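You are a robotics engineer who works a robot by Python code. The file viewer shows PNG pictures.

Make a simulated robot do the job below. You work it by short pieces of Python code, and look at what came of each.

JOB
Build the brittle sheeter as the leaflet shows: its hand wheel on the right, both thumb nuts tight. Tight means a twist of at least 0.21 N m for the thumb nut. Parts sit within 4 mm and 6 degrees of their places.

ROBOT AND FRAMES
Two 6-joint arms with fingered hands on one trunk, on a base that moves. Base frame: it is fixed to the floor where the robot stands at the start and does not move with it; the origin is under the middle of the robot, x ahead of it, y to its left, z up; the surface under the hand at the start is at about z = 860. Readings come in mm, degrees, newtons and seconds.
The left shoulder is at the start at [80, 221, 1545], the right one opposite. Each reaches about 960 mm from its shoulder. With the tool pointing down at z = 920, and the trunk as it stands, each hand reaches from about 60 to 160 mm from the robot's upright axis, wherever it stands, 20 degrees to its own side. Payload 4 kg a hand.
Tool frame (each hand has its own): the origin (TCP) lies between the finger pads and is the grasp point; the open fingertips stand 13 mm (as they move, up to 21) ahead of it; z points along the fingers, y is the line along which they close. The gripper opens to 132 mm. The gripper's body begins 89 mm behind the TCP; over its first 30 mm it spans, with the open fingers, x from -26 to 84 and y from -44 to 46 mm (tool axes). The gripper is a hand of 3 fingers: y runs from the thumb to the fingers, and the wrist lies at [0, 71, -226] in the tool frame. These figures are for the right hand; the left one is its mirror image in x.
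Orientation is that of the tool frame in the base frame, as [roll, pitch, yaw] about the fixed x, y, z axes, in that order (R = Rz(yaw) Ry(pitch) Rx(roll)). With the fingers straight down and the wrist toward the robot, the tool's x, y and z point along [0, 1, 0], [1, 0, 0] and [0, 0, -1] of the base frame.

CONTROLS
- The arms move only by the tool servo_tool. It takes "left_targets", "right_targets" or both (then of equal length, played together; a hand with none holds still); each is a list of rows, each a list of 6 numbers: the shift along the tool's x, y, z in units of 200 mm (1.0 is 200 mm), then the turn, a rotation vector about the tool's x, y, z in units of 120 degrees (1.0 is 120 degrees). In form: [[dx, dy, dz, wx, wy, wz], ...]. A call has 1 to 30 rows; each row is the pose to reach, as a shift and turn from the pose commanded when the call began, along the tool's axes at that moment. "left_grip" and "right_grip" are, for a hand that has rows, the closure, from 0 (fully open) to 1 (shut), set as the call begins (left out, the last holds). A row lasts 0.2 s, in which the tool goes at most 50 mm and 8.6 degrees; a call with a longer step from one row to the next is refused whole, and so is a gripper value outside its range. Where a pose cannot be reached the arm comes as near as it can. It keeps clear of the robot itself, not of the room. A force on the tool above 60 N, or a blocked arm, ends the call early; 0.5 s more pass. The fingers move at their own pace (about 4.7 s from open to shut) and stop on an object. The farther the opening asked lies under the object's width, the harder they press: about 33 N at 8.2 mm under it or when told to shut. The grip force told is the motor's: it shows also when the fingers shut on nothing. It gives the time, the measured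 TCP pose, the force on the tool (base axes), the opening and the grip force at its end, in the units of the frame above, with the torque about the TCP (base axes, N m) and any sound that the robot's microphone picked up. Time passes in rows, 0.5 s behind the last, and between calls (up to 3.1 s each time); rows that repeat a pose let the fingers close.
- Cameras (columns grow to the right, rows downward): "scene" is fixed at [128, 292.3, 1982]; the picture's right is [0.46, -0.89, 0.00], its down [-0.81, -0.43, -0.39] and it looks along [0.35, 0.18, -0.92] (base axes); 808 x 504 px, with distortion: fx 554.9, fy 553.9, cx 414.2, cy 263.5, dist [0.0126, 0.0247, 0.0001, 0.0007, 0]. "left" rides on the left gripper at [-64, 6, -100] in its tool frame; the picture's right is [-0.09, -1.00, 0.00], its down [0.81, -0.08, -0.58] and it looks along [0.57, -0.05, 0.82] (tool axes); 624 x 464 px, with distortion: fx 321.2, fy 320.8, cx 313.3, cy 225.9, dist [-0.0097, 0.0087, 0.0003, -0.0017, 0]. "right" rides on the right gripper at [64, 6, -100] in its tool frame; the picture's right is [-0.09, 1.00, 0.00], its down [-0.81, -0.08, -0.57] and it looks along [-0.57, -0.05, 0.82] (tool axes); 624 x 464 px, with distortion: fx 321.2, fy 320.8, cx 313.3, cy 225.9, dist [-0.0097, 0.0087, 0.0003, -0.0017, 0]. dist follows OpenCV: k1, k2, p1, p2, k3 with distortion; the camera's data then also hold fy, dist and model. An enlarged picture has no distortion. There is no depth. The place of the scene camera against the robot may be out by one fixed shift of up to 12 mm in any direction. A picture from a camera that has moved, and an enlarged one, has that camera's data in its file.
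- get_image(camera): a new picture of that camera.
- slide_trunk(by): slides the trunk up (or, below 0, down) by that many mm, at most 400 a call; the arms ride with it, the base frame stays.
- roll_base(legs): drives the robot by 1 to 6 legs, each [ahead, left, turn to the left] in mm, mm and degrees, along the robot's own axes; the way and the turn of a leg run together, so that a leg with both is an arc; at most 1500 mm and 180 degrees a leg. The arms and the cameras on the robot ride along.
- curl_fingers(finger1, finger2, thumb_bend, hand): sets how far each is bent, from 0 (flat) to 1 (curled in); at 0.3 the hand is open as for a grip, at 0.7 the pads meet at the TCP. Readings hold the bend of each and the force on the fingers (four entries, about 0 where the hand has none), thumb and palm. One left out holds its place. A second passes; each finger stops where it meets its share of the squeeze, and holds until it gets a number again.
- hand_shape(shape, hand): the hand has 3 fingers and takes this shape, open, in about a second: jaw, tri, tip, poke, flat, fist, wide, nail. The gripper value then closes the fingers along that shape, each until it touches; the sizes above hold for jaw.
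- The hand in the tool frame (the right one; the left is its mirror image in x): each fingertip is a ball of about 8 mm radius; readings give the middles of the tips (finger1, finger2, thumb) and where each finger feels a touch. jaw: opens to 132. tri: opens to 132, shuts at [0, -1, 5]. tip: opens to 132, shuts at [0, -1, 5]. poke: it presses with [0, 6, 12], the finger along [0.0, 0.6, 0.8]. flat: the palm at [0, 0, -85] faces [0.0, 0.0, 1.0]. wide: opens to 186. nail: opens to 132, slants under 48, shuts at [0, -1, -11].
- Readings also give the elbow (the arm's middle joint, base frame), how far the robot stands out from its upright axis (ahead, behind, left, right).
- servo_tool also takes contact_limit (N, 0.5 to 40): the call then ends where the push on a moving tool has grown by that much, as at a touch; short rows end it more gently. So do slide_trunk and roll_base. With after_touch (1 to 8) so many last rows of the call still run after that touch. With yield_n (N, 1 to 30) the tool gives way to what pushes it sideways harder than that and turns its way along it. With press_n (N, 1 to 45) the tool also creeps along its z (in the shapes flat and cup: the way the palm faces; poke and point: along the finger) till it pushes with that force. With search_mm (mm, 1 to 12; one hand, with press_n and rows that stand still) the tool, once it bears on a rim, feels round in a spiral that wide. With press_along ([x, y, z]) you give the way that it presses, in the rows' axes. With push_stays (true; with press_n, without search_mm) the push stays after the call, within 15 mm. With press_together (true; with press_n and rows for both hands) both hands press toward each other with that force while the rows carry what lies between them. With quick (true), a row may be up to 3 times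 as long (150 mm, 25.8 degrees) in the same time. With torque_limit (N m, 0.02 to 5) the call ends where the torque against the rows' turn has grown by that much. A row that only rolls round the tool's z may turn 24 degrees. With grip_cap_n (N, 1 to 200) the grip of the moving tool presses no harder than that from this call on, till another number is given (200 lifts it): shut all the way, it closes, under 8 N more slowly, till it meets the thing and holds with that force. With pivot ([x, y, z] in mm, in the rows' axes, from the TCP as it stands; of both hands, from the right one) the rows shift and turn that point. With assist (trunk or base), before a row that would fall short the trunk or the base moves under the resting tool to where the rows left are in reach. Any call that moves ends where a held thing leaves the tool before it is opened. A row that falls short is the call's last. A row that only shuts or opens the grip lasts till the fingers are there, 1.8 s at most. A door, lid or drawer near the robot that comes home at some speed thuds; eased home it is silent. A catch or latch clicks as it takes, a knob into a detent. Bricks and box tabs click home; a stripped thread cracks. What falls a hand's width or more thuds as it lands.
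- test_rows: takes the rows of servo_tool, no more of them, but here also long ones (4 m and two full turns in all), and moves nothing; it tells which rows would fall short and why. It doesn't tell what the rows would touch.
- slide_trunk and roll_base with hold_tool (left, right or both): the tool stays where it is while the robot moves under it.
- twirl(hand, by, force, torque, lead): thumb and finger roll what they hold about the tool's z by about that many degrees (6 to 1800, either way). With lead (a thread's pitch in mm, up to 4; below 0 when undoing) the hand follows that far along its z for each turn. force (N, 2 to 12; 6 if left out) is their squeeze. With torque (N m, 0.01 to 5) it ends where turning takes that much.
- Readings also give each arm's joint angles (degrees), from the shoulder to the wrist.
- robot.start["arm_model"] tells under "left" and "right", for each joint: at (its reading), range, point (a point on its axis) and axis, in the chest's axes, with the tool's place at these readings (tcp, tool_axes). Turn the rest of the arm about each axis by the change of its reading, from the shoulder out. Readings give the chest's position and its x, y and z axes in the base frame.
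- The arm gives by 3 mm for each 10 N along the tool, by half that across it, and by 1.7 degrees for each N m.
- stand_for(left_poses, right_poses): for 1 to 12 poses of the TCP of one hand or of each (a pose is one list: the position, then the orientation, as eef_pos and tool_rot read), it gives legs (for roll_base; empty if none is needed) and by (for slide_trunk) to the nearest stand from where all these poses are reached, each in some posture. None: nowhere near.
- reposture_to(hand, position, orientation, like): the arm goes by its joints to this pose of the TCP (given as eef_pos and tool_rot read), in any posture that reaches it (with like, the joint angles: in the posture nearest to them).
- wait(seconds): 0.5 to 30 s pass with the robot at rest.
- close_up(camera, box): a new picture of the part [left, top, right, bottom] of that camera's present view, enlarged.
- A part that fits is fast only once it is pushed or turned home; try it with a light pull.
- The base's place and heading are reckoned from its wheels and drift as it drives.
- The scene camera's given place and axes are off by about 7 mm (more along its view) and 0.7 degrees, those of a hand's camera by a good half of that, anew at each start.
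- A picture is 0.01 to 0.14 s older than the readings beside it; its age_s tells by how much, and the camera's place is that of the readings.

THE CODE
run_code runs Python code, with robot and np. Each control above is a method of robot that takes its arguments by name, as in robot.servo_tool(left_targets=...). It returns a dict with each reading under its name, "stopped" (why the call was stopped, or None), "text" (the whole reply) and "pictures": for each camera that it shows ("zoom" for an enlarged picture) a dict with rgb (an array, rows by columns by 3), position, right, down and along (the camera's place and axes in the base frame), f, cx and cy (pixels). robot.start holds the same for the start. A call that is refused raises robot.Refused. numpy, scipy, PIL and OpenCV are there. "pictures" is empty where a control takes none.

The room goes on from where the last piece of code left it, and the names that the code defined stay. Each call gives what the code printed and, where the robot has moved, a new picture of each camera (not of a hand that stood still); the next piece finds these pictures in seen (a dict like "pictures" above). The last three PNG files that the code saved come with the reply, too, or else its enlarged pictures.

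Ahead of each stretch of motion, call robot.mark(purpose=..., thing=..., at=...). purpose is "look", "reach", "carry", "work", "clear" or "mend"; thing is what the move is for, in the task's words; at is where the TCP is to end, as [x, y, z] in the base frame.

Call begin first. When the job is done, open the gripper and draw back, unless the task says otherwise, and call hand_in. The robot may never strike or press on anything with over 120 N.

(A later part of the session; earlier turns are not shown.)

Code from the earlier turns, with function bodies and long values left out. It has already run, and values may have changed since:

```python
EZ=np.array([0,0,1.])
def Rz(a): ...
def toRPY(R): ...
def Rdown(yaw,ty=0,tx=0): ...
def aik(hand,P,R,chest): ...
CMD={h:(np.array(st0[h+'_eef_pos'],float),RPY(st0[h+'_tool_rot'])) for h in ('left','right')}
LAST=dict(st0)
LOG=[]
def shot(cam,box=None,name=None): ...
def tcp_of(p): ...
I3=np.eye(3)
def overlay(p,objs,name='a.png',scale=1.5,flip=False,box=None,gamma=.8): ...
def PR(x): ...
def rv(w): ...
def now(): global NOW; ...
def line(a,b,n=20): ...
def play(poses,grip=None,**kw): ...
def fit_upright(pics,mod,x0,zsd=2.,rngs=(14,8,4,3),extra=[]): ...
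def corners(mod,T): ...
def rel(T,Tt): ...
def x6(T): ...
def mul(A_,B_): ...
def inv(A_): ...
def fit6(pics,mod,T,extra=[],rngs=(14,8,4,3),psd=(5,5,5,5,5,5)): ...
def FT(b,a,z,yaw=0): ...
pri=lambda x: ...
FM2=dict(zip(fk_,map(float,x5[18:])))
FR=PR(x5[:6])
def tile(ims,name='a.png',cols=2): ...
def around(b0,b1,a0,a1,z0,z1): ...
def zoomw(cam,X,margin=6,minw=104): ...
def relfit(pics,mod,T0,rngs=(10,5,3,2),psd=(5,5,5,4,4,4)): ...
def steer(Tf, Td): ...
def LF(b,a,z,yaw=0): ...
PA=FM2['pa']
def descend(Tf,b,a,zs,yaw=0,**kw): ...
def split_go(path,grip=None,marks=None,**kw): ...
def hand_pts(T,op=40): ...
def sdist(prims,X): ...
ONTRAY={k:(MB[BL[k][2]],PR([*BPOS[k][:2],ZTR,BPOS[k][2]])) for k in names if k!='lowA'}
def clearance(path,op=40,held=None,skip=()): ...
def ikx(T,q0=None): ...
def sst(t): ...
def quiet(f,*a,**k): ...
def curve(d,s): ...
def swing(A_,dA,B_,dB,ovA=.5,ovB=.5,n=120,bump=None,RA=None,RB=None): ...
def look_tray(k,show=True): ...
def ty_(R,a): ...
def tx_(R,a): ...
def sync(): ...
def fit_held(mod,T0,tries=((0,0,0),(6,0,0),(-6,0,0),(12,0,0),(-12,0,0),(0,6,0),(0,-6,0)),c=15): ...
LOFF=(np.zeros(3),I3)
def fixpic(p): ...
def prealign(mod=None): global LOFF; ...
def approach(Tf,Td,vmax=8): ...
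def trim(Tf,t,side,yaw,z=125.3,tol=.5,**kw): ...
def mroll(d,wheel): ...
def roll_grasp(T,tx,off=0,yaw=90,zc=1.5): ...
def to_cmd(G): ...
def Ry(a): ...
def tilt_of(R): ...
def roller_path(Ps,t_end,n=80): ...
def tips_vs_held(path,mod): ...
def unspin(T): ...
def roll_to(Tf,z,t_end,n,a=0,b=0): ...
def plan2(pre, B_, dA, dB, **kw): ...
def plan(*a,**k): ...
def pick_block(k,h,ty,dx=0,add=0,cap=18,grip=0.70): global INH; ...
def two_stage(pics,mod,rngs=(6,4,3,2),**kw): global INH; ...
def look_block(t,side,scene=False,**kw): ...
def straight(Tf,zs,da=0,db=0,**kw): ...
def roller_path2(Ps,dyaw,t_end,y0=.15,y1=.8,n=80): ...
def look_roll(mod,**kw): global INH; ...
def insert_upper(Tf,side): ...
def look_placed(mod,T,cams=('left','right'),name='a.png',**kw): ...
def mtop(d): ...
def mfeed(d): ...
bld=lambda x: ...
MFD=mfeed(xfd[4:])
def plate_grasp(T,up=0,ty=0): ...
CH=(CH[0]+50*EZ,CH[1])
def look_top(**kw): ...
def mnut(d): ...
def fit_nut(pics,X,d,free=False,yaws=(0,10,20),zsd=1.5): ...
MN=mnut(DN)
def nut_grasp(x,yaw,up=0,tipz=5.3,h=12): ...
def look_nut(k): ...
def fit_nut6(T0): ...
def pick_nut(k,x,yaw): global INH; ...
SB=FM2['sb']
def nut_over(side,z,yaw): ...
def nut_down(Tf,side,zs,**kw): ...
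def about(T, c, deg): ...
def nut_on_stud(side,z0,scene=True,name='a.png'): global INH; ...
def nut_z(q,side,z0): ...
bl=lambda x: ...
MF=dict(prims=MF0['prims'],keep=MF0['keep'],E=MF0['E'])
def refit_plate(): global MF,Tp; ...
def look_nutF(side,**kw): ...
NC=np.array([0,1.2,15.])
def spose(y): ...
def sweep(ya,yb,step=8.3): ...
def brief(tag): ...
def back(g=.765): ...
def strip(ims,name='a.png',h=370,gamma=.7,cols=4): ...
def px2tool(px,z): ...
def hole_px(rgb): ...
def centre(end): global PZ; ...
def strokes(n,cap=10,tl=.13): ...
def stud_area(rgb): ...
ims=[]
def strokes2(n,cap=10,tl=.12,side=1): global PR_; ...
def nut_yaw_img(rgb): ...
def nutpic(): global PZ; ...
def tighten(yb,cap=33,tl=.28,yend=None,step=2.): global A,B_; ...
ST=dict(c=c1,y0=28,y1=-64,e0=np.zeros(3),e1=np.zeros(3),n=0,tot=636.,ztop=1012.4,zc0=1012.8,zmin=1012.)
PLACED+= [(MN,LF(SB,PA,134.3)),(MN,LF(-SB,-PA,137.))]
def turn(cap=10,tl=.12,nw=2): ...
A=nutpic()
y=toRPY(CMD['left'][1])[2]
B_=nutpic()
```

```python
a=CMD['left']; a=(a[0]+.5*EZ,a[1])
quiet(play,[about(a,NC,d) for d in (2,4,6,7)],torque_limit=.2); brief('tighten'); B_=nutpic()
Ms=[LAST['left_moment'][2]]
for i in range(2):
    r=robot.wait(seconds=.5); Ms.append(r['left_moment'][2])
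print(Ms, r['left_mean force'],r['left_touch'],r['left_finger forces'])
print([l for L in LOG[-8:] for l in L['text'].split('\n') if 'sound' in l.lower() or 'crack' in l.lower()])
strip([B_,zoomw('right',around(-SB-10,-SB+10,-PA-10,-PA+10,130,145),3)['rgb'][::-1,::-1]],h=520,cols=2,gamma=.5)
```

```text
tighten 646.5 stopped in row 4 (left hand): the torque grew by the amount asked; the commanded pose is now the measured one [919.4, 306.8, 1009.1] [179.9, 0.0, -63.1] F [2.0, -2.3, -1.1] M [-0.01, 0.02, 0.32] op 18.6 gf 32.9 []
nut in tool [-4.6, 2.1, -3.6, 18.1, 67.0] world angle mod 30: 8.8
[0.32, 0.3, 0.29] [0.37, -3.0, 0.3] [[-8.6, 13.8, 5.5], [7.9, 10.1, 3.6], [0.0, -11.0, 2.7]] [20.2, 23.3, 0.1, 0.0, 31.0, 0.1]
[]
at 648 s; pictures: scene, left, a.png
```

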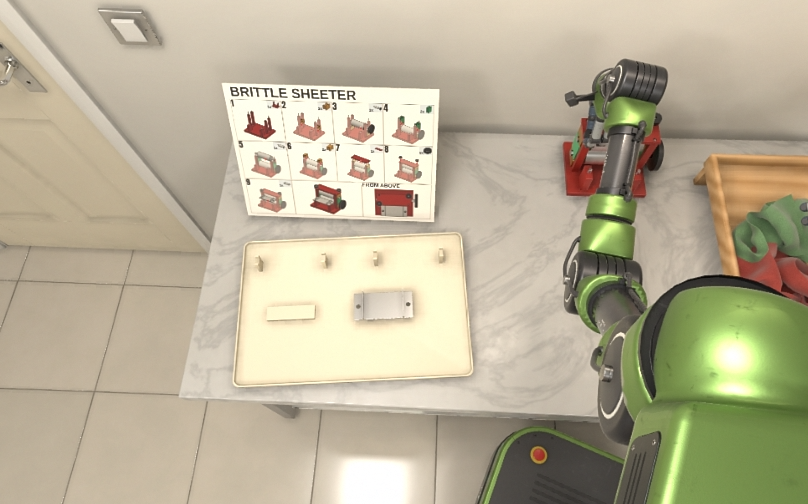

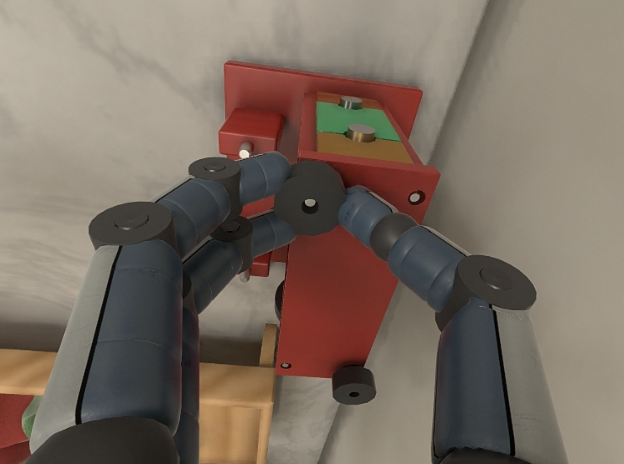

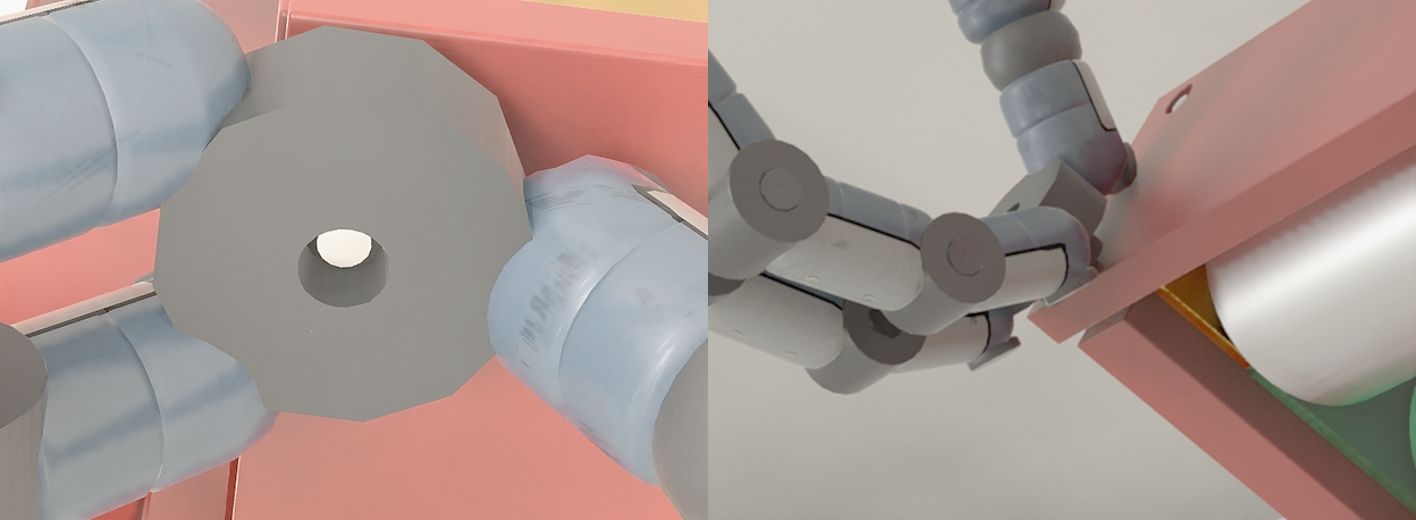

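```python
seen_=set()
for L in sorted(LOG,key=lambda L:L['left_opening']):
    k=(L['left_shape'],int(L['left_opening']/6))
    if k not in seen_ and L['left_opening']>28: seen_.add(k); print(L['left_shape'],L['left_opening'],L['left_fingertips'],L['left_bend'])
print(MFD['prims']); print(MF['prims']); print(FM2); print(ONTRAY['feed'][1])
```

```text
tip 29.1 [[-12.1, 22.5, 6.0], [11.9, 23.1, 6.1], [-0.5, -24.1, 4.4]] [0.61, 0.61, 0.61]
tip 30.0 [[-12.0, 22.9, 5.9], [11.7, 22.8, 5.9], [-0.6, -24.2, 3.5]] [0.61, 0.61, 0.6]
jaw 33.5 [[-12.3, 24.9, 3.9], [11.5, 25.5, 4.9], [0.4, -24.9, 4.4]] [0.59, 0.6, 0.6]
tip 37.1 [[-11.4, 26.4, 4.8], [12.0, 28.2, 4.5], [-0.1, -27.9, 3.6]] [0.59, 0.59, 0.59]
jaw 37.4 [[-12.1, 27.3, 5.0], [11.9, 27.1, 5.9], [0.0, -27.3, 3.8]] [0.58, 0.58, 0.59]
jaw 42.2 [[-11.9, 28.8, 5.5], [12.5, 27.7, 5.0], [-0.1, -28.7, 2.5]] [0.58, 0.58, 0.57]
tip 47.2 [[-12.1, 31.8, 5.1], [11.6, 31.7, 5.6], [0.5, -33.3, 3.4]] [0.55, 0.56, 0.56]
jaw 52.0 [[-11.8, 34.2, 4.6], [11.2, 34.0, 4.3], [-0.1, -33.3, 2.7]] [0.54, 0.54, 0.54]
jaw 60.0 [[-11.3, 38.2, 5.1], [11.8, 36.6, 4.4], [-0.4, -39.5, 4.2]] [0.52, 0.52, 0.52]
jaw 66.3 [[-12.1, 41.0, 5.1], [12.5, 41.1, 5.5], [0.7, -42.3, 4.0]] [0.5, 0.5, 0.5]
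jaw 73.9 [[-12.7, 43.2, 4.2], [11.8, 45.1, 5.0], [0.4, -46.0, 4.0]] [0.48, 0.48, 0.47]
tip 130.4 [[-12.0, 70.9, 6.3], [12.0, 71.4, 5.9], [0.1, -71.8, 5.4]] [0.32, 0.31, 0.3]
jaw 132.2 [[-11.8, 73.6, 5.2], [12.2, 74.2, 5.1], [-0.2, -74.9, 3.8]] [0.3, 0.3, 0.3]
[('box', [np.float64(-28.525667086117338), np.float64(-60.70279306509667), 0], [np.float64(28.525667086117338), np.float64(60.70279306509667), np.float64(3.8869461662876343)], (0.3, 0.3, 0.3)), ('circ', 2, [np.float64(0.10271314531002806), np.float64(51.793639395628546), np.float64(3.8869461662876343)], np.float64(4.836018264403391)), ('circ', 2, [np.float64(0.10271314531002806), np.float64(-51.793639395628546), np.float64(3.8869461662876343)], np.float64(4.836018264403391)), ('box', [np.float64(-28.525667086117338), np.float64(40.26110100491534), np.float64(3.8869461662876343)], [np.float64(28.525667086117338), np.float64(42.711013219556214), np.float64(15.88375594077835)], (0.3, 0.3, 0.3)), ('box', [np.float64(-28.525667086117338), np.float64(-42.711013219556214), np.float64(3.8869461662876343)], [np.float64(28.525667086117338), np.float64(-40.26110100491534), np.float64(15.88375594077835)], (0.3, 0.3, 0.3))]
[('box', [-84.24724306802187, -87.26307063122226, 0], [54.51647132667705, 87.26307063122226, 13.816110027884312], (2, 2, 2)), ('box', [15.924691334119338, 59.678315417438945, 13.816110027884312], [28.77507430215655, 75.42166788426894, 121.07425353382256], (None, None, 0.4)), ('box', [17.52500729435494, 59.678315417438945, 119.07425353382256], [28.77507430215655, 75.42166788426894, 124.06289017504105], (0.4, 0.4, None)), ('line', [15.924691334119338, 60.678315417438945, 121.07425353382256], [15.924691334119338, 74.42166788426894, 121.07425353382256]), ('cyl', 2, [22.25576692146481, 67.54999165085394, 0], 124.06289017504105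, 131.0087506853204, 3.011140389987725), ('circ', 2, [22.25576692146481, 67.54999165085394, 133.0087506853204], 1.9995284000788804), ('box', [-15.924691334119338, 59.678315417438945, 13.816110027884312], [-28.77507430215655, 75.42166788426894, 121.07425353382256], (None, None, 0.4)), ('box', [-17.52500729435494, 59.678315417438945, 119.07425353382256], [-28.77507430215655, 75.42166788426894, 124.06289017504105], (0.4, 0.4, None)), ('line', [-15.924691334119338, 60.678315417438945, 121.07425353382256], [-15.924691334119338, 74.42166788426894, 121.07425353382256]), ('cyl', 2, [-22.25576692146481, 67.54999165085394, 0], 124.06289017504105, 143.3054062816767, 2.851425417970111), ('circ', 2, [-22.25576692146481, 67.54999165085394, 145.3054062816767], 1.9995284000788804), ('box', [-16.924691334119338, 59.678315417438945, 13.816110027884312], [16.924691334119338, 75.42166788426894, 20.48751842567087], (0.4, None, None)), ('box', [-77.44163217567794, 43.751995954735335, 13.816110027884312], [-41.78529844803106, 59.54572804702066, 63.535242721842366], (2, 2, 2)), ('cyl', 2, [-59.601618822396325, 51.648862000878, 0], 63.535242721842366, 72.4964366363208, 3.995290311132819), ('circ', 2, [-59.601618822396325, 51.648862000878, 75.4964366363208], 2.76685962549086), ('box', [15.924691334119338, -75.42166788426894, 13.816110027884312], [28.77507430215655, -59.678315417438945, 121.07425353382256], (None, None, 0.4)), ('box', [17.52500729435494, -75.42166788426894, 119.07425353382256], [28.77507430215655, -59.678315417438945, 124.06289017504105], (0.4, 0.4, None)), ('line', [15.924691334119338, -74.42166788426894, 121.07425353382256], [15.924691334119338, -60.678315417438945, 121.07425353382256]), ('cyl', 2, [22.25576692146481, -67.54999165085394, 0], 124.06289017504105, 143.3054062816767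, 2.851425417970111), ('circ', 2, [22.25576692146481, -67.54999165085394, 145.3054062816767], 1.9995284000788804), ('box', [-15.924691334119338, -75.42166788426894, 13.816110027884312], [-28.77507430215655, -59.678315417438945, 121.07425353382256], (None, None, 0.4)), ('box', [-17.52500729435494, -75.42166788426894, 119.07425353382256], [-28.77507430215655, -59.678315417438945, 124.06289017504105], (0.4, 0.4, None)), ('line', [-15.924691334119338, -74.42166788426894, 121.07425353382256], [-15.924691334119338, -60.678315417438945, 121.07425353382256]), ('cyl', 2, [-22.25576692146481, -67.54999165085394, 0], 124.06289017504105, 131.0087506853204, 3.011140389987725), ('circ', 2, [-22.25576692146481, -67.54999165085394, 133.0087506853204], 1.9995284000788804), ('box', [-16.924691334119338, -75.42166788426894, 13.816110027884312], [16.924691334119338, -59.678315417438945, 20.48751842567087], (0.4, None, None)), ('box', [-77.44163217567794, -59.54572804702066, 13.816110027884312], [-41.78529844803106, -43.751995954735335, 63.535242721842366], (2, 2, 2)), ('cyl', 2, [-59.601618822396325, -51.648862000878, 0], 63.535242721842366, 72.4964366363208, 3.995290311132819), ('circ', 2, [-59.601618822396325, -51.648862000878, 75.4964366363208], 2.76685962549086), ('box', array([-28.3, -79.9, 126.3]), array([ 29.3,  79. , 134.1]), (0.3, 0.3, 0.3)), ('circ', 2, array([ 22.8,  67.1, 134.1]), 3.71), ('circ', 2, array([-21.9, -68. , 134.1]), 3.71)]
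{'La': 87.26307063122226, 'bf': -84.24724306802187, 'bb': 54.51647132667705, 'hb': 13.816110027884312, 'pa': 67.54999165085394, 'pw': 7.871676233414997, 'po': 28.77507430215655, 'pi': 15.924691334119338, 'pt': 17.52500729435494, 'H': 124.06289017504105, 'Hc': 121.07425353382256, 'Hs': 145.3054062816767, 'Hp': 133.0087506853204, 'sb': 22.25576692146481, 'hs': 20.48751842567087, 'qa': 51.648862000878, 'qw': 7.896866046142664, 'q0': -77.44163217567794, 'q1': -41.78529844803106, 'Hq': 63.535242721842366, 'qb': -59.601618822396325, 'Hqp': 75.4964366363208, 'rs': 2.851425417970111, 'rp': 3.011140389987725, 'rt': 1.9995284000788804, 'rq': 3.995290311132819, 'rqt': 2.76685962549086}
(array([424.9, 542. , 870.5]), array([[ 0.9, -0.5,  0. ],
       [ 0.5,  0.9,  0. ],
       [ 0. ,  0. ,  1. ]]))
at 648 s; pictures: none, as the robot has not moved
```

```python
z1=robot.close_up(camera='scene',box=[240,178,365,222])['pictures']['zoom']['rgb']
z2=robot.close_up(camera='scene',box=[360,178,440,224])['pictures']['zoom']['rgb']
z3=robot.close_up(camera='scene',box=[335,278,435,338])['pictures']['zoom']['rgb']
z4=robot.get_image(camera='right')['pictures']['right']['rgb']
tile([z1,z2,z3,z4],'b.png',2)
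```

```text
at 648 s; pictures: b.png
```

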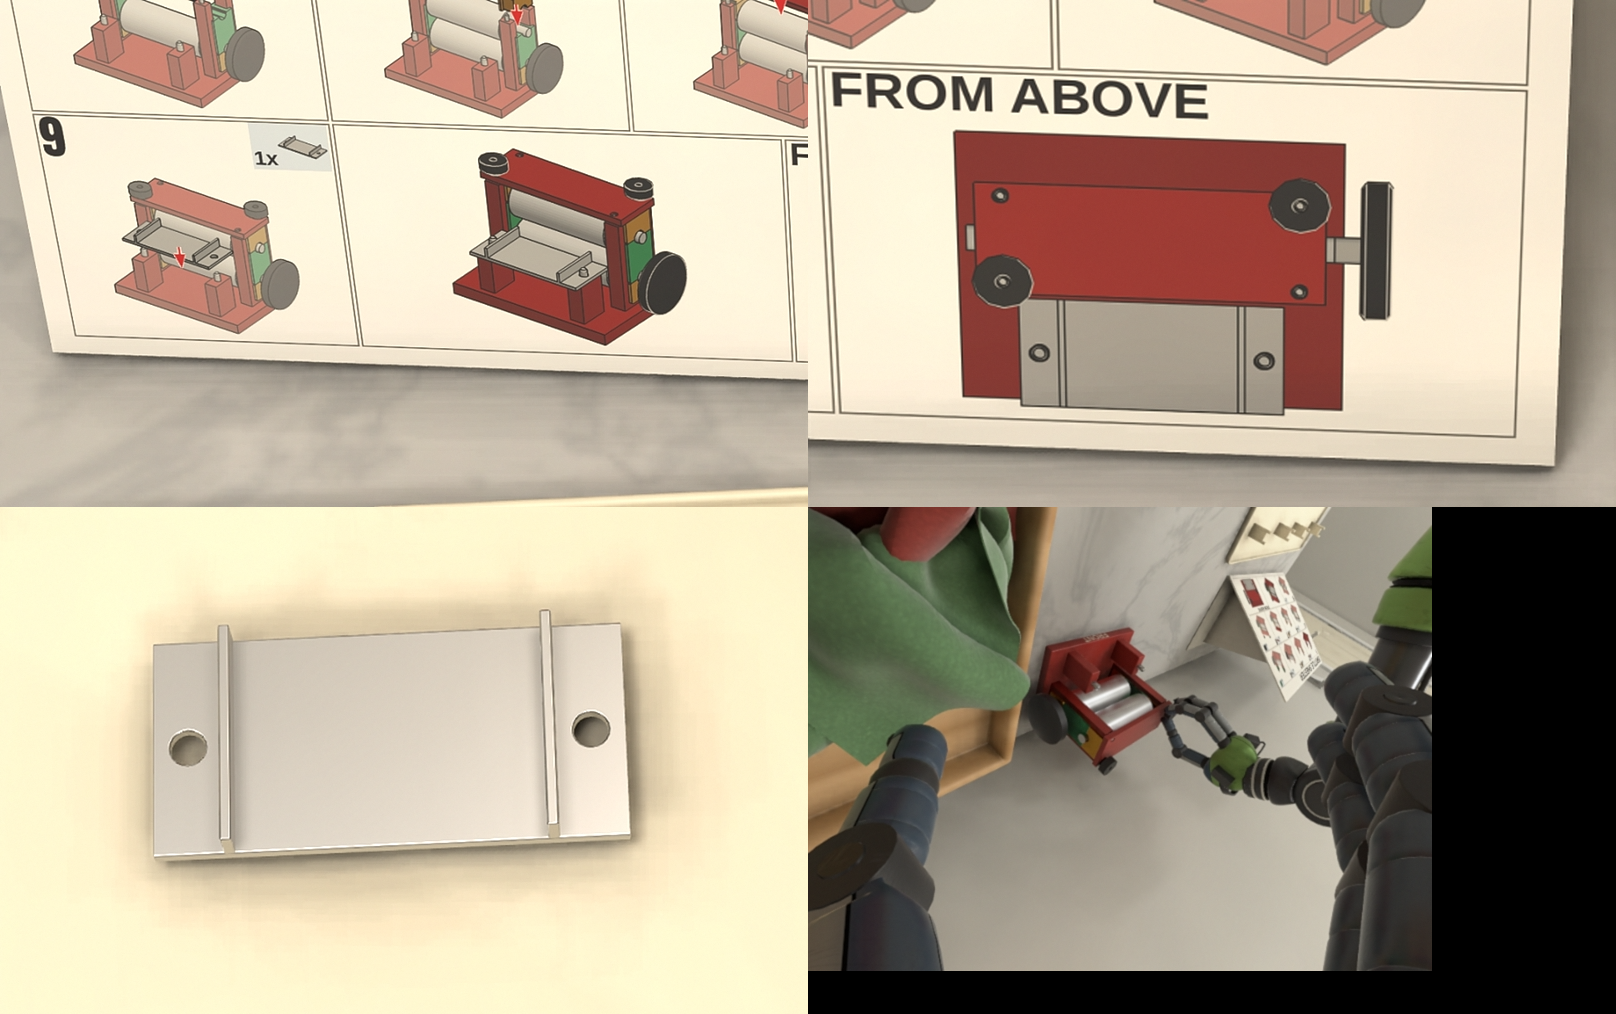

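```python
PLACED[8]=(MN,LF(-SB,-PA,134.3)); print([np.round(T[0],1).tolist() for m,T in PLACED])
PSI=7.4
def feed_grasp(T,up=0):
    yw=toRPY(T[1])[2]; return T[0]+Rz(yw)@[-6.6,-.2,19.3+up],Rdown(yw+PSI)
G=feed_grasp(ONTRAY['feed'][1],26); print(G[0])
path,ok=plan(G,45*EZ,35*EZ,op=100,near=('feed',)); print(plan.txt)
```

```text
[[0.0, -67.5, 20.5], [0.0, 67.5, 20.5], [0.0, 0.7, 47.0], [0.0, 67.5, 47.0], [0.0, -67.5, 47.0], [0.0, -0.5, 98.6], [0.0, -67.5, 98.7], [0.0, 67.5, 98.7], [-22.3, 67.5, 134.3], [22.3, -67.5, 134.3]]
[419.2 538.6 915.8]
bump (10, 0, 0) pen 0 {'frame': (6.6, 0), 'placed7': (19.2, 0), 'feed': (19.4, 17)} [[962, -111, 1019], [885, 31, 1013], [739, 191, 981], [608, 310, 946]]
bump (10, 0, 0) pen 0 {'frame': (6.6, 0), 'placed7': (19.2, 0), 'feed': (19.4, 17)} [[962, -111, 1019], [885, 31, 1013], [739, 191, 981], [608, 310, 946]]
18 rows; margin 3.5 at 1 [  10.6   32.6    0.    82.1   -8.   -75.9 -168.5] | every row is in reach
at 648 s; pictures: scene
```

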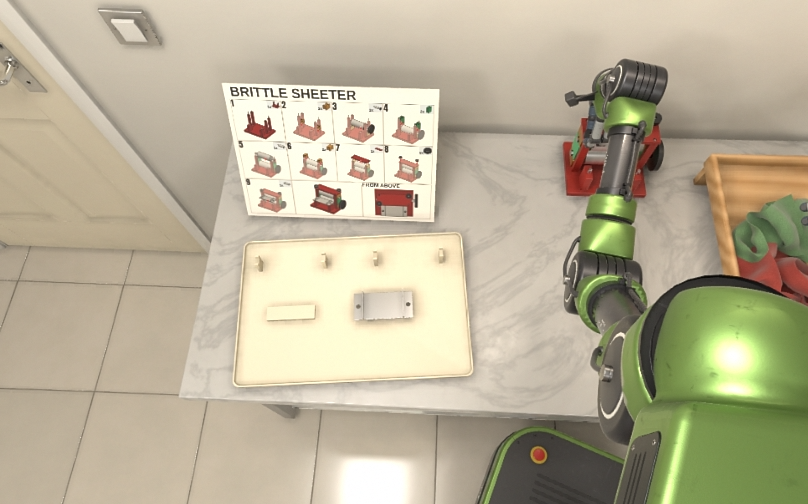

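```python
print([np.round(p-CMD['left'][0],1).tolist() for p,_ in path[:5]]); c=clearance(path[:6],36)
if ok and c.get('placed8',(9,))[0]>1.5:
    robot.mark(purpose='reach',thing='feed tray',at=[float(v) for v in feed_grasp(ONTRAY['feed'][1])[0]])
    play([CMD['left']]*3+path,.18)
    T0=ONTRAY['feed'][1]; x0=np.r_[T0[0],toRPY(T0[1])[2]]
    x,ob=fit_upright([NOW],MFD,x0,zsd=4.); print(np.round(x,2),np.round(x-x0,2))
    tile([overlay(NOW,ob,None,1.5,True),zoomw('right',around(-30,30,-85,85,100,150),2)['rgb'][::-1,::-1]])
```

```text
[[0.0, 0.0, 10.4], [0.0, -0.0, 35.5], [-24.3, 22.8, 35.0], [-57.6, 49.7, 23.4], [-93.2, 74.2, 13.0]]
clearance {'frame': (4.7, 0), 'placed5': (19.1, 0), 'placed7': (12.8, 0), 'placed8': (4.2, 0)}
t=654.5 stop=None P=[421.4 540.1 914.2] rpy=[-180.    -0.3   36.9] dP=[ 2.1  1.6 -1.5] dR=[0.19, -0.23, -0.11] F=[0.2, -0.6, -0.4] M=[0.01, -0.01, -0.02] open=109.1 gf=0.0 q=[63.3, -0.5, 0.0, 106.3, -33.8, -83.7, -123.0] chz=1460.2
fit n=245 med=0.30 inl=0.88
[425.9 543.4 870.   29.6] [ 1.1  1.4 -0.4 -0.1]
at 654 s; pictures: scene, left, a.png
```

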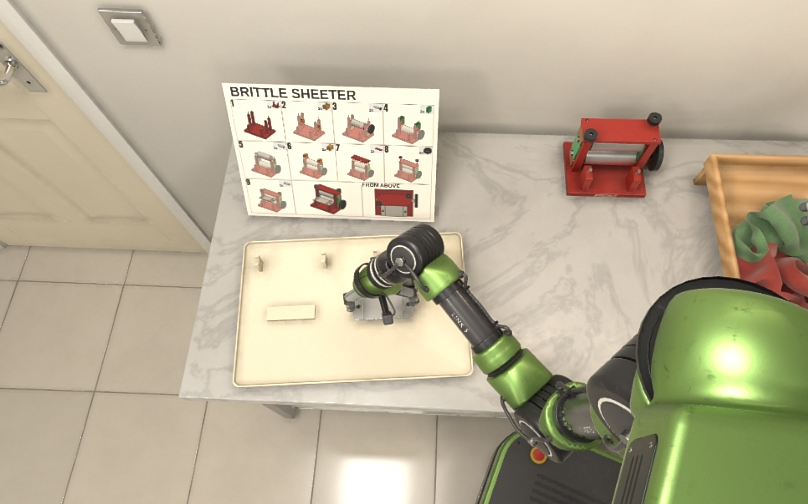

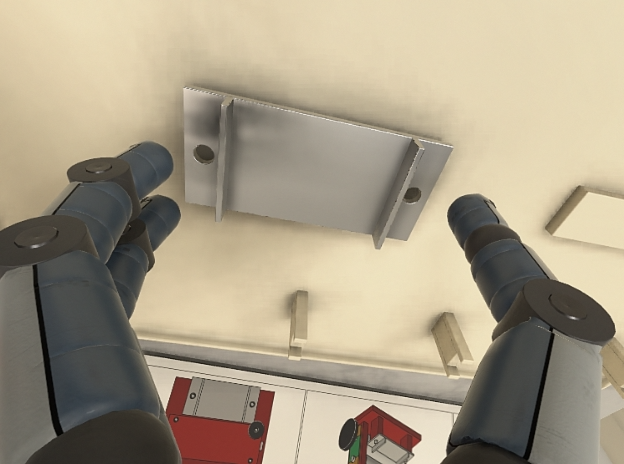

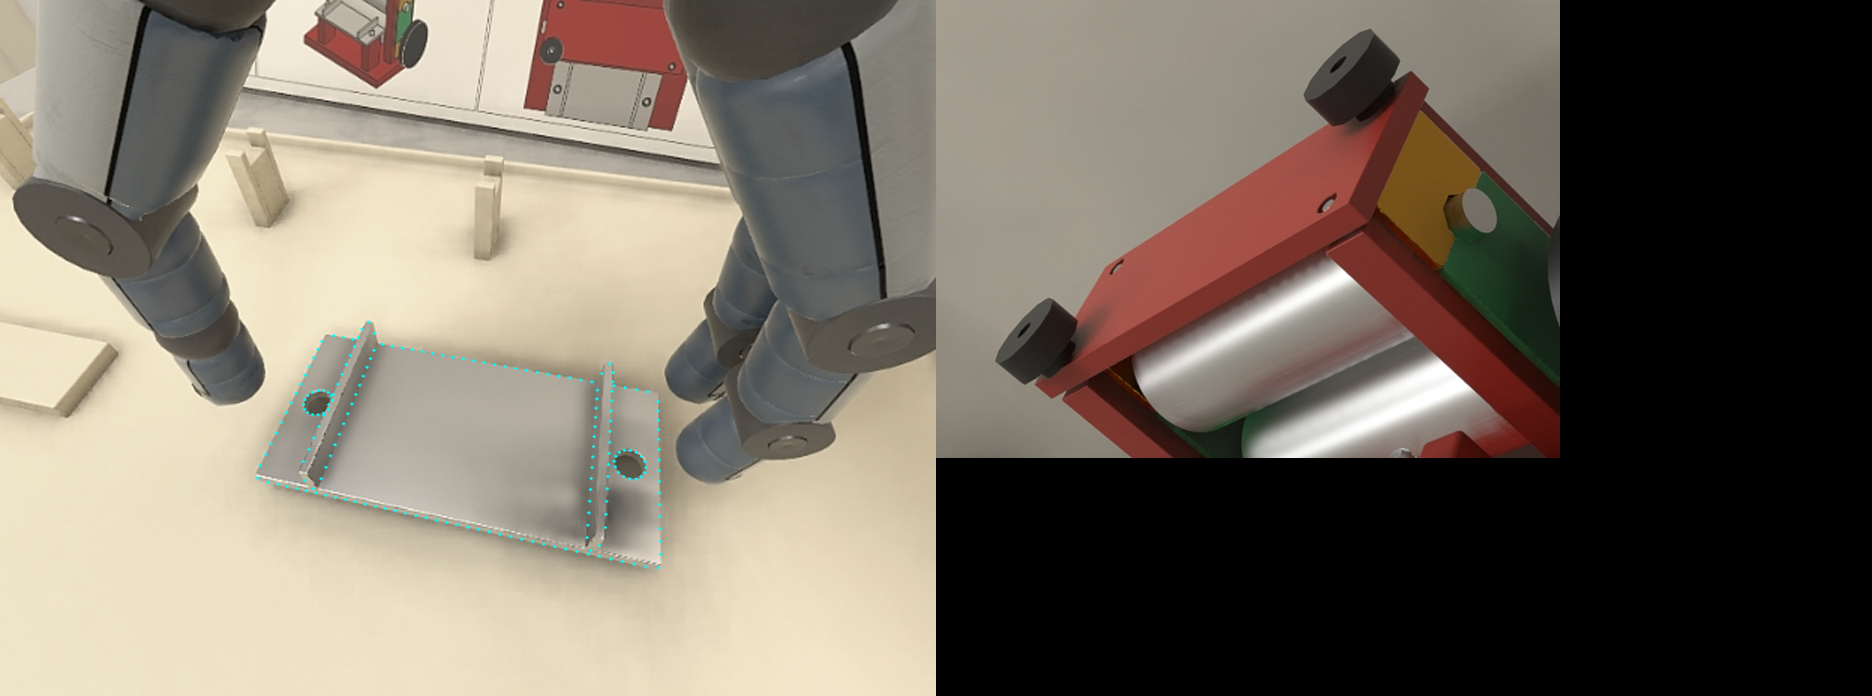

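```python
g=to_cmd(feed_grasp(PR(x))); a=CMD['left']; print(g[0]-a[0])
g=(g[0]+.3*(np.array([419.2,538.6,889.8])-g[0])*[0,0,1],g[1])
path=[(a[0]+(g[0]-a[0])*np.array([u,u,s]),g[1]) for u,s in ((.4,.2),(.9,.55),(1,.85),(1,1))]
play(path,.245,contact_limit=4)
x,ob=fit_upright([NOW],MFD,x,zsd=4.); print(np.round(x,2))
Tt=rel(tcp_of(NOW),PR(x)); print('tcp in tray',np.round(Tt[0],1),toRPY(Tt[1]),'tips',[np.round(Tt[0]+Tt[1]@np.array(t),1).tolist() for t in LAST['left_fingertips']])
tile([overlay(NOW,ob,None,1.5,True)],cols=1)
```

```text
[ -1.1  -0.2 -24.9]
t=656.0 stop=None P=[419.9 539.9 889.1] rpy=[-180.    -0.2   36.9] dP=[ 1.8  1.5 -1.5] dR=[0.36, -0.39, -0.12] F=[0.2, 0.3, 2.0] M=[-0.02, -0.07, -0.02] open=98.4 gf=0.2 q=[63.4, -1.0, 0.0, 102.7, -34.1, -80.4, -120.8] chz=1460.2
    left_touch : [None, [9.1, 62.1, 14.2], None]
fit n=228 med=0.24 inl=0.90
[425.3 543.4 869.5  29.6]
tcp in tray [-6.4 -0.4 19.6] [-180.    -0.2    7.3] tips [[-10.3, -59.5, 15.0], [13.6, -56.8, 14.8], [-14.3, 58.1, 16.1]]
at 656 s; pictures: scene, left, a.png
```

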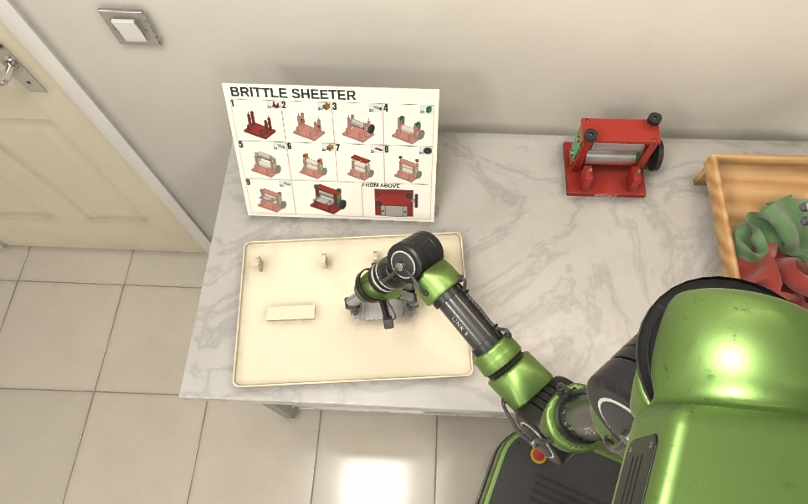

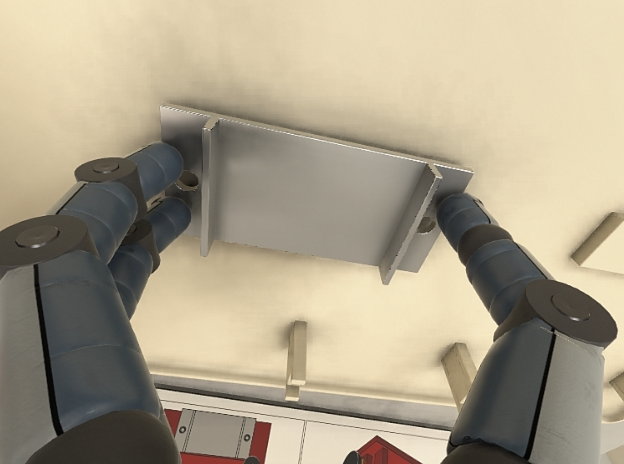

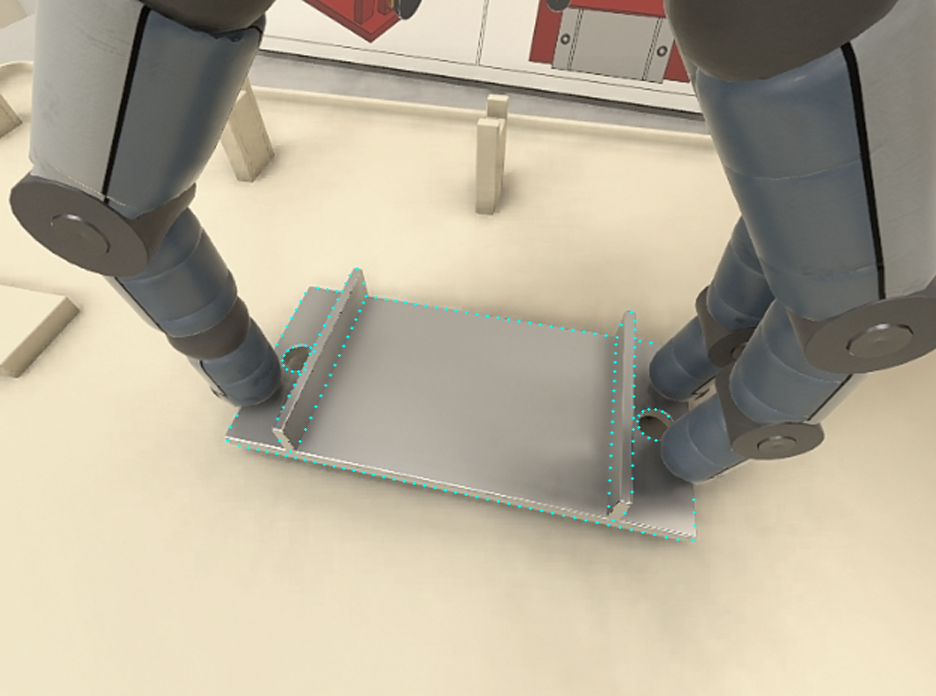

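```python
a=CMD['left']; g=(a[0]+1.1*EZ+Rz(29.6)@[-.9,0,0],a[1])
play([g]*5,1.,grip_cap_n=12)
print(LAST['left_finger forces'])
T1,ob,sd=fit6([NOW],MFD,PR(x),rngs=(8,5,3,2),psd=(3,3,3,2,2,4)); print(np.round(x6(T1),2),np.round(sd,2))
INH=rel(T1,tcp_of(NOW)); Tt=inv(INH); print('tcp in tray',np.round(Tt[0],1),toRPY(Tt[1]),'tips',[np.round(Tt[0]+Tt[1]@np.array(t),1).tolist() for t in LAST['left_fingertips']])
tile([overlay(NOW,ob,None,1.5,True)],cols=1)
```

```text
t=657.5 stop=None P=[419.1 540.  890.7] rpy=[179.8  -0.2  37. ] dP=[ 1.7  2.1 -0.9] dR=[0.19, -0.53, -0.05] F=[-0.4, 0.5, 1.2] M=[-0.07, -0.04, 0.01] open=81.9 gf=12.1 q=[63.4, -1.0, 0.0, 102.9, -33.9, -80.6, -121.0] chz=1460.2
    left_mean force : [-0.65, 0.34, 0.95]
    left_touch : [[-10.9, 46.3, 7.6], [12.5, 47.0, 5.1], [-1.0, -42.2, 3.8]]
[4.7, 7.4, 0.0, 0.1, 12.1, 0.1]
fit n=183 med=0.14 inl=0.96
[426.2 542.9 870.6  30.3   0.2  -0.5] [0.2 0.1 0.3 0.5 0.5 0.2]
tcp in tray [-7.4  1.2 20.2] [179.6   0.3   6.7] tips [[-13.4, -49.4, 14.2], [10.1, -48.9, 15.6], [-13.8, 48.5, 15.2]]
at 658 s; pictures: scene, left, a.png
```

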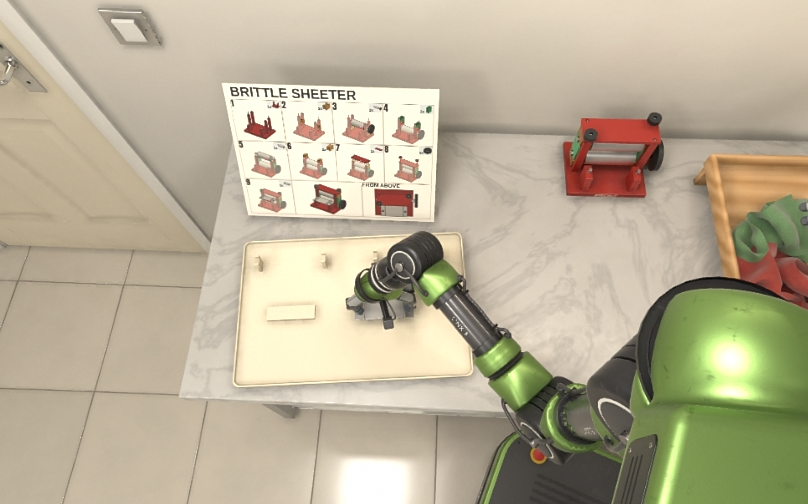

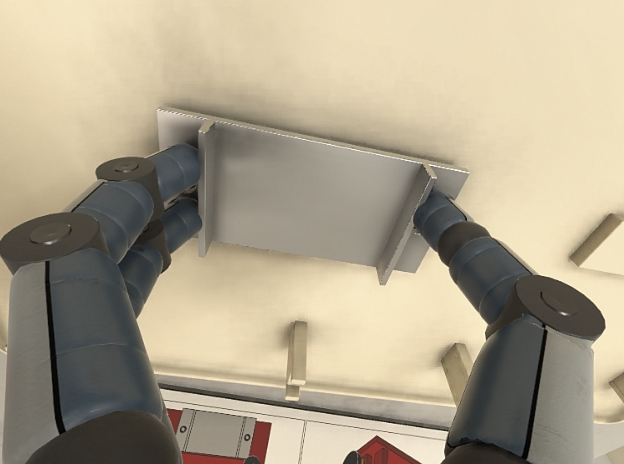

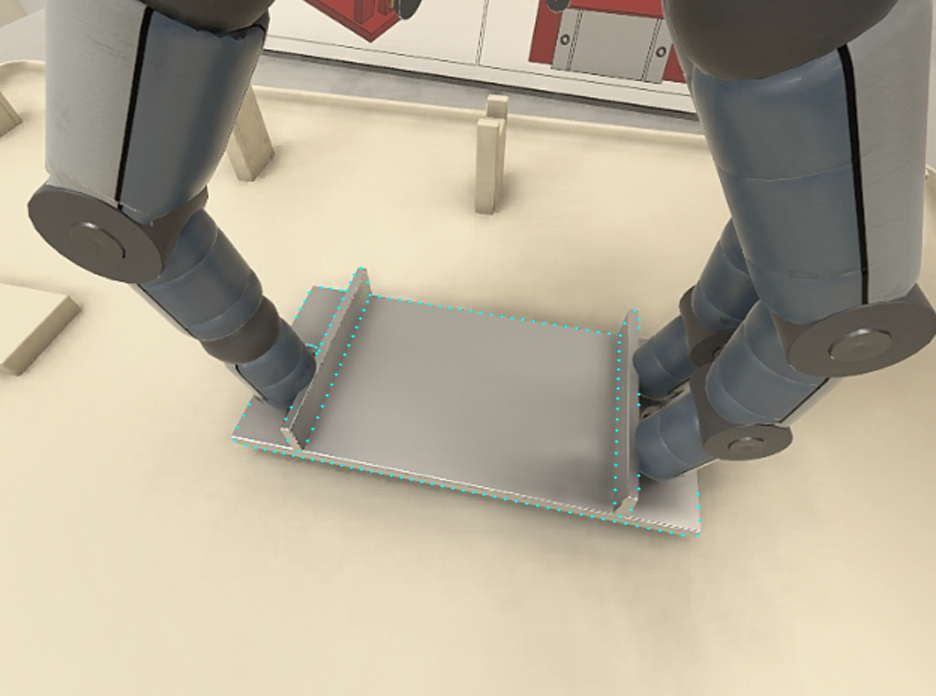

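```python
FEED0=ONTRAY.pop('feed')
qb=FM2['qb']
G=mul(FT(qb-3,0,90),inv(INH)); print(G[0],toRPY(G[1]),aik('left',*G,CH))
path,ok=plan(G,45*EZ,FR[1]@np.array([-42,0,14.]),op=82,held=MFD); print(plan.txt)
print([np.round(rel(mul(T,INH),FR)[0]).tolist()+[round(toRPY(rel(mul(T,INH),FR)[1])[2])] for T in path[-7:]],[np.round(p-CMD['left'][0],1).tolist() for p,_ in path[:4]])
print('max tilt',max(np.degrees(np.arccos(mul(T,INH)[1][2,2])) for T in path))
```

```text
[901.3 227.8 969.9] [179.6   0.6  31.3] [  -0.7   42.7    0.    51.7  -36.9 -111.5  -70.8]
bump (20, 8, 0) pen 406 {'table': (10.8, 0), 'frame': (5.6, 17), 'placed5': (10.6, 17), 'placed6': (14.5, 17), 'placed3': (13.6, 17), 'placed4': (13.6, 17), 'placed7': (14.5, 17)} [[606, 311, 902], [673, 180, 999], [798, 6, 988], [889, -173, 982]]
bump (20, 8, 0) pen 406 {'table': (10.8, 0), 'frame': (5.6, 17), 'placed5': (10.6, 17), 'placed6': (14.5, 17), 'placed3': (13.6, 17), 'placed4': (13.6, 17), 'placed7': (14.5, 17)} [[606, 311, 902], [673, 180, 999], [798, 6, 988], [889, -173, 982]]
18 rows; margin -0.9 at 15 [  -1.5   37.     0.    64.1  -38.5 -115.9  -75.1] | left hand would fall short: row 16 (row 16: joint 5 at its end (1 is at the shoulder); short by 30.0 mm and 4.0 degrees; another posture of the arm reaches the last pose; with assist the robot looks for a place from which the rows are in reach)

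[[-152.0, 142.0, 103.0, -1], [-132.0, 104.0, 99.0, -2], [-117.0, 64.0, 98.0, -2], [-107.0, 22.0, 101.0, -3], [-87.0, 1.0, 102.0, -1], [-67.0, -0.0, 97.0, 0], [-63.0, -0.0, 90.0, 0]] [[0.0, 0.0, 10.1], [0.0, 0.0, 34.7], [23.0, -14.9, 57.8], [54.3, -38.7, 76.3]]
max tilt 16.152812946022983
at 658 s; pictures: scene
```

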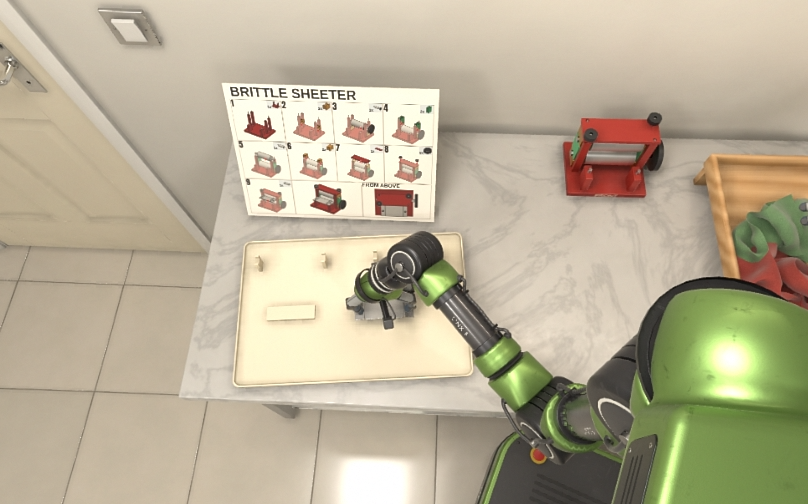

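```python
G=mul(FT(qb-3,0,87),inv(INH))
RB=rv(FR[1][:,1]*-6)@G[1]; print(RB[:,2])
path,ok=plan(G,40*EZ,FR[1]@np.array([-40,0,10.]),op=82,held=MFD,RB=RB,vmax=40); print(plan.txt)
print([np.round(x6(rel(mul(T,INH),FR))).tolist() for T in path[-7:]],[np.round(p-CMD['left'][0],1).tolist() for p,_ in path[:4]])
print('max tilt',max(np.degrees(np.arccos(mul(T,INH)[1][2,2])) for T in path))
pins=np.array([FT(qb,s*51.65,75.5)[0] for s in (1,-1)]); up=np.array([FT(-28.8,s*aa,z)[0] for s in (1,-1) for aa in (59.7,75.4) for z in range(60,126,3)])
dense=[x for a,b in zip(path[:-1],path[1:]) for x in line(a,b,6)[1:]]
for X in (pins,up): print(min(sdist(MFD['prims'],(X-mul(T,INH)[0])@mul(T,INH)[1]).min() for T in dense))
```

```text
[ 0.1  0.  -1. ]
bump (20, 0, 0) pen 289 {'table': (10.6, 0), 'frame': (5.6, 18), 'placed5': (10.6, 18), 'placed6': (15.3, 18), 'placed4': (13.6, 18), 'placed3': (13.6, 18), 'placed7': (15.3, 18)} [[606, 311, 901], [661, 175, 955], [777, 14, 950], [869, -158, 972]]
bump (20, 0, 0) pen 289 {'table': (10.6, 0), 'frame': (5.6, 18), 'placed5': (10.6, 18), 'placed6': (15.3, 18), 'placed4': (13.6, 18), 'placed3': (13.6, 18), 'placed7': (15.3, 18)} [[606, 311, 901], [661, 175, 955], [777, 14, 950], [869, -158, 972]]
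19 rows; margin 0.2 at 15 [  -1.6   28.6    0.    76.6  -40.  -114.8  -73.7] | every row is in reach

[[-151.0, 122.0, 73.0, 0.0, -3.0, -9.0], [-132.0, 87.0, 77.0, 0.0, -2.0, -8.0], [-117.0, 52.0, 84.0, -0.0, -1.0, -7.0], [-104.0, 15.0, 93.0, -1.0, -1.0, -7.0], [-80.0, 0.0, 96.0, -0.0, -0.0, -4.0], [-64.0, -0.0, 91.0, -0.0, 0.0, -2.0], [-63.0, -0.0, 87.0, -0.0, -0.0, 0.0]] [[0.0, 0.0, 9.3], [0.0, -0.0, 31.8], [22.5, -18.8, 44.6], [51.1, -45.7, 51.3]]
max tilt 10.753071344559354
11.49999999999998
5.275951736278927
at 658 s; pictures: scene
```

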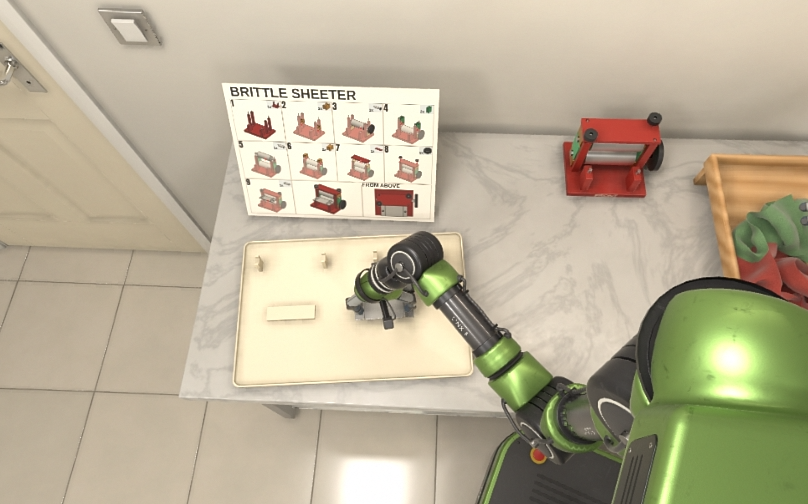

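```python
G=mul(FT(qb-5,0,87),inv(INH)); RB=rv(FR[1][:,1]*-9)@G[1]
path,ok=plan(G,40*EZ,FR[1]@np.array([-38,0,10.]),op=82,held=MFD,RB=RB,vmax=40); print(plan.txt)
path=path[:-2]+line(path[-3],path[-2],2)[1:]+[path[-1]]
print([np.round(x6(rel(mul(T,INH),FR))).tolist() for T in path[-7:]])
def look_feed(**kw):
    prealign(MFD); T0=mul(LOFF,mul(tcp_of(NOW),INH)); C=corners(MFD,T0); X=np.vstack([C,around(-80,-40,-60,60,50,76)])
    pics=[fixpic(dict(NOW)),fixpic(shot('left',[140,30,330,171])),fixpic(shot('left',[330,90,520,231])),zoomw('right',X),zoomw('right',around(-85,55,-88,88,0,140),2),zoomw('scene',np.vstack([X,around(-85,55,-88,88,0,100)]),2)]
    Tf,ob=two_stage(pics,MFD,**kw); tile([overlay(pics[i],ob[:2],None,1.2,True) for i in (0,3)])
    print('holes off (b,left,z over pin):',[np.round(mul(Tf,(np.array([0.1,s*51.65,0]),I3))[0]-[qb,s*51.65,75.5],1).tolist() for s in (1,-1)]); return Tf
if plan.pen<260 and 'every row' in plan.txt:
    robot.mark(purpose='carry',thing='feed tray',at=[float(v) for v in mul(FT(qb,0,63.5),inv(INH))[0]])
    play(path); Tf=look_feed()
```

```text
bump (20, 0, 0) pen 238 {'table': (10.5, 0), 'frame': (7.6, 19), 'placed5': (12.6, 19), 'placed6': (16.5, 18), 'placed3': (15.6, 19), 'placed4': (15.6, 19), 'placed7': (16.5, 18)} [[606, 311, 900], [657, 183, 956], [764, 29, 953], [860, -132, 966]]
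bump (20, 0, 0) pen 238 {'table': (10.5, 0), 'frame': (7.6, 19), 'placed5': (12.6, 19), 'placed6': (16.5, 18), 'placed3': (15.6, 19), 'placed4': (15.6, 19), 'placed7': (16.5, 18)} [[606, 311, 900], [657, 183, 956], [764, 29, 953], [860, -132, 966]]
20 rows; margin 0.6 at 16 [  -2.5   28.9    0.    76.3  -40.5 -114.4  -71.4] | every row is in reach

[[-127.0, 76.0, 81.0, 1.0, -2.0, -10.0], [-113.0, 42.0, 88.0, 0.0, -1.0, -10.0], [-99.0, 9.0, 96.0, 0.0, -0.0, -9.0], [-73.0, -0.0, 95.0, -0.0, 0.0, -5.0], [-69.0, -0.0, 92.0, -0.0, 0.0, -3.0], [-65.0, -0.0, 89.0, -0.0, 0.0, -2.0], [-65.0, 0.0, 87.0, -0.0, -0.0, 0.0]]
t=662.3 stop=None P=[901.7 226.7 966.2] rpy=[179.6   0.1  31.3] dP=[ 2.2 -0.3 -0.7] dR=[0.31, -0.43, 0.02] F=[0.3, -0.3, -1.9] M=[0.0, 0.02, -0.02] open=81.7 gf=11.8 q=[-1.1, 40.9, 0.0, 54.5, -37.2, -112.0, -70.7] chz=1460.5
    left_touch : [[-11.2, 45.5, 6.0], [11.5, 46.8, 5.9], [-1.1, -40.8, 5.1]]
prealign [ 1.8  1.8 -3.   0.1  0.  -0.4]
fit n=2256 med=0.38 inl=0.84
cam offs [1.08, 0.12, -1.26, 0.21, 0.58, 0.05] [-0.1, -0.4, 0.4] [-0.4, -0.2, 0.5, 0.1, 0.0, -0.0]
part in frame (b,-a,z,yaw,roll,pitch) [-63.33, -1.58, 88.94, -0.09, 0.03, 0.63] sd [0.09, 0.13, 0.1, 0.09, 0.12, 0.07]
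holes off (b,left,z over pin): [[-3.5, -1.6, 13.5], [-3.7, -1.6, 13.4]]
at 662 s; pictures: scene, left, a.png
```

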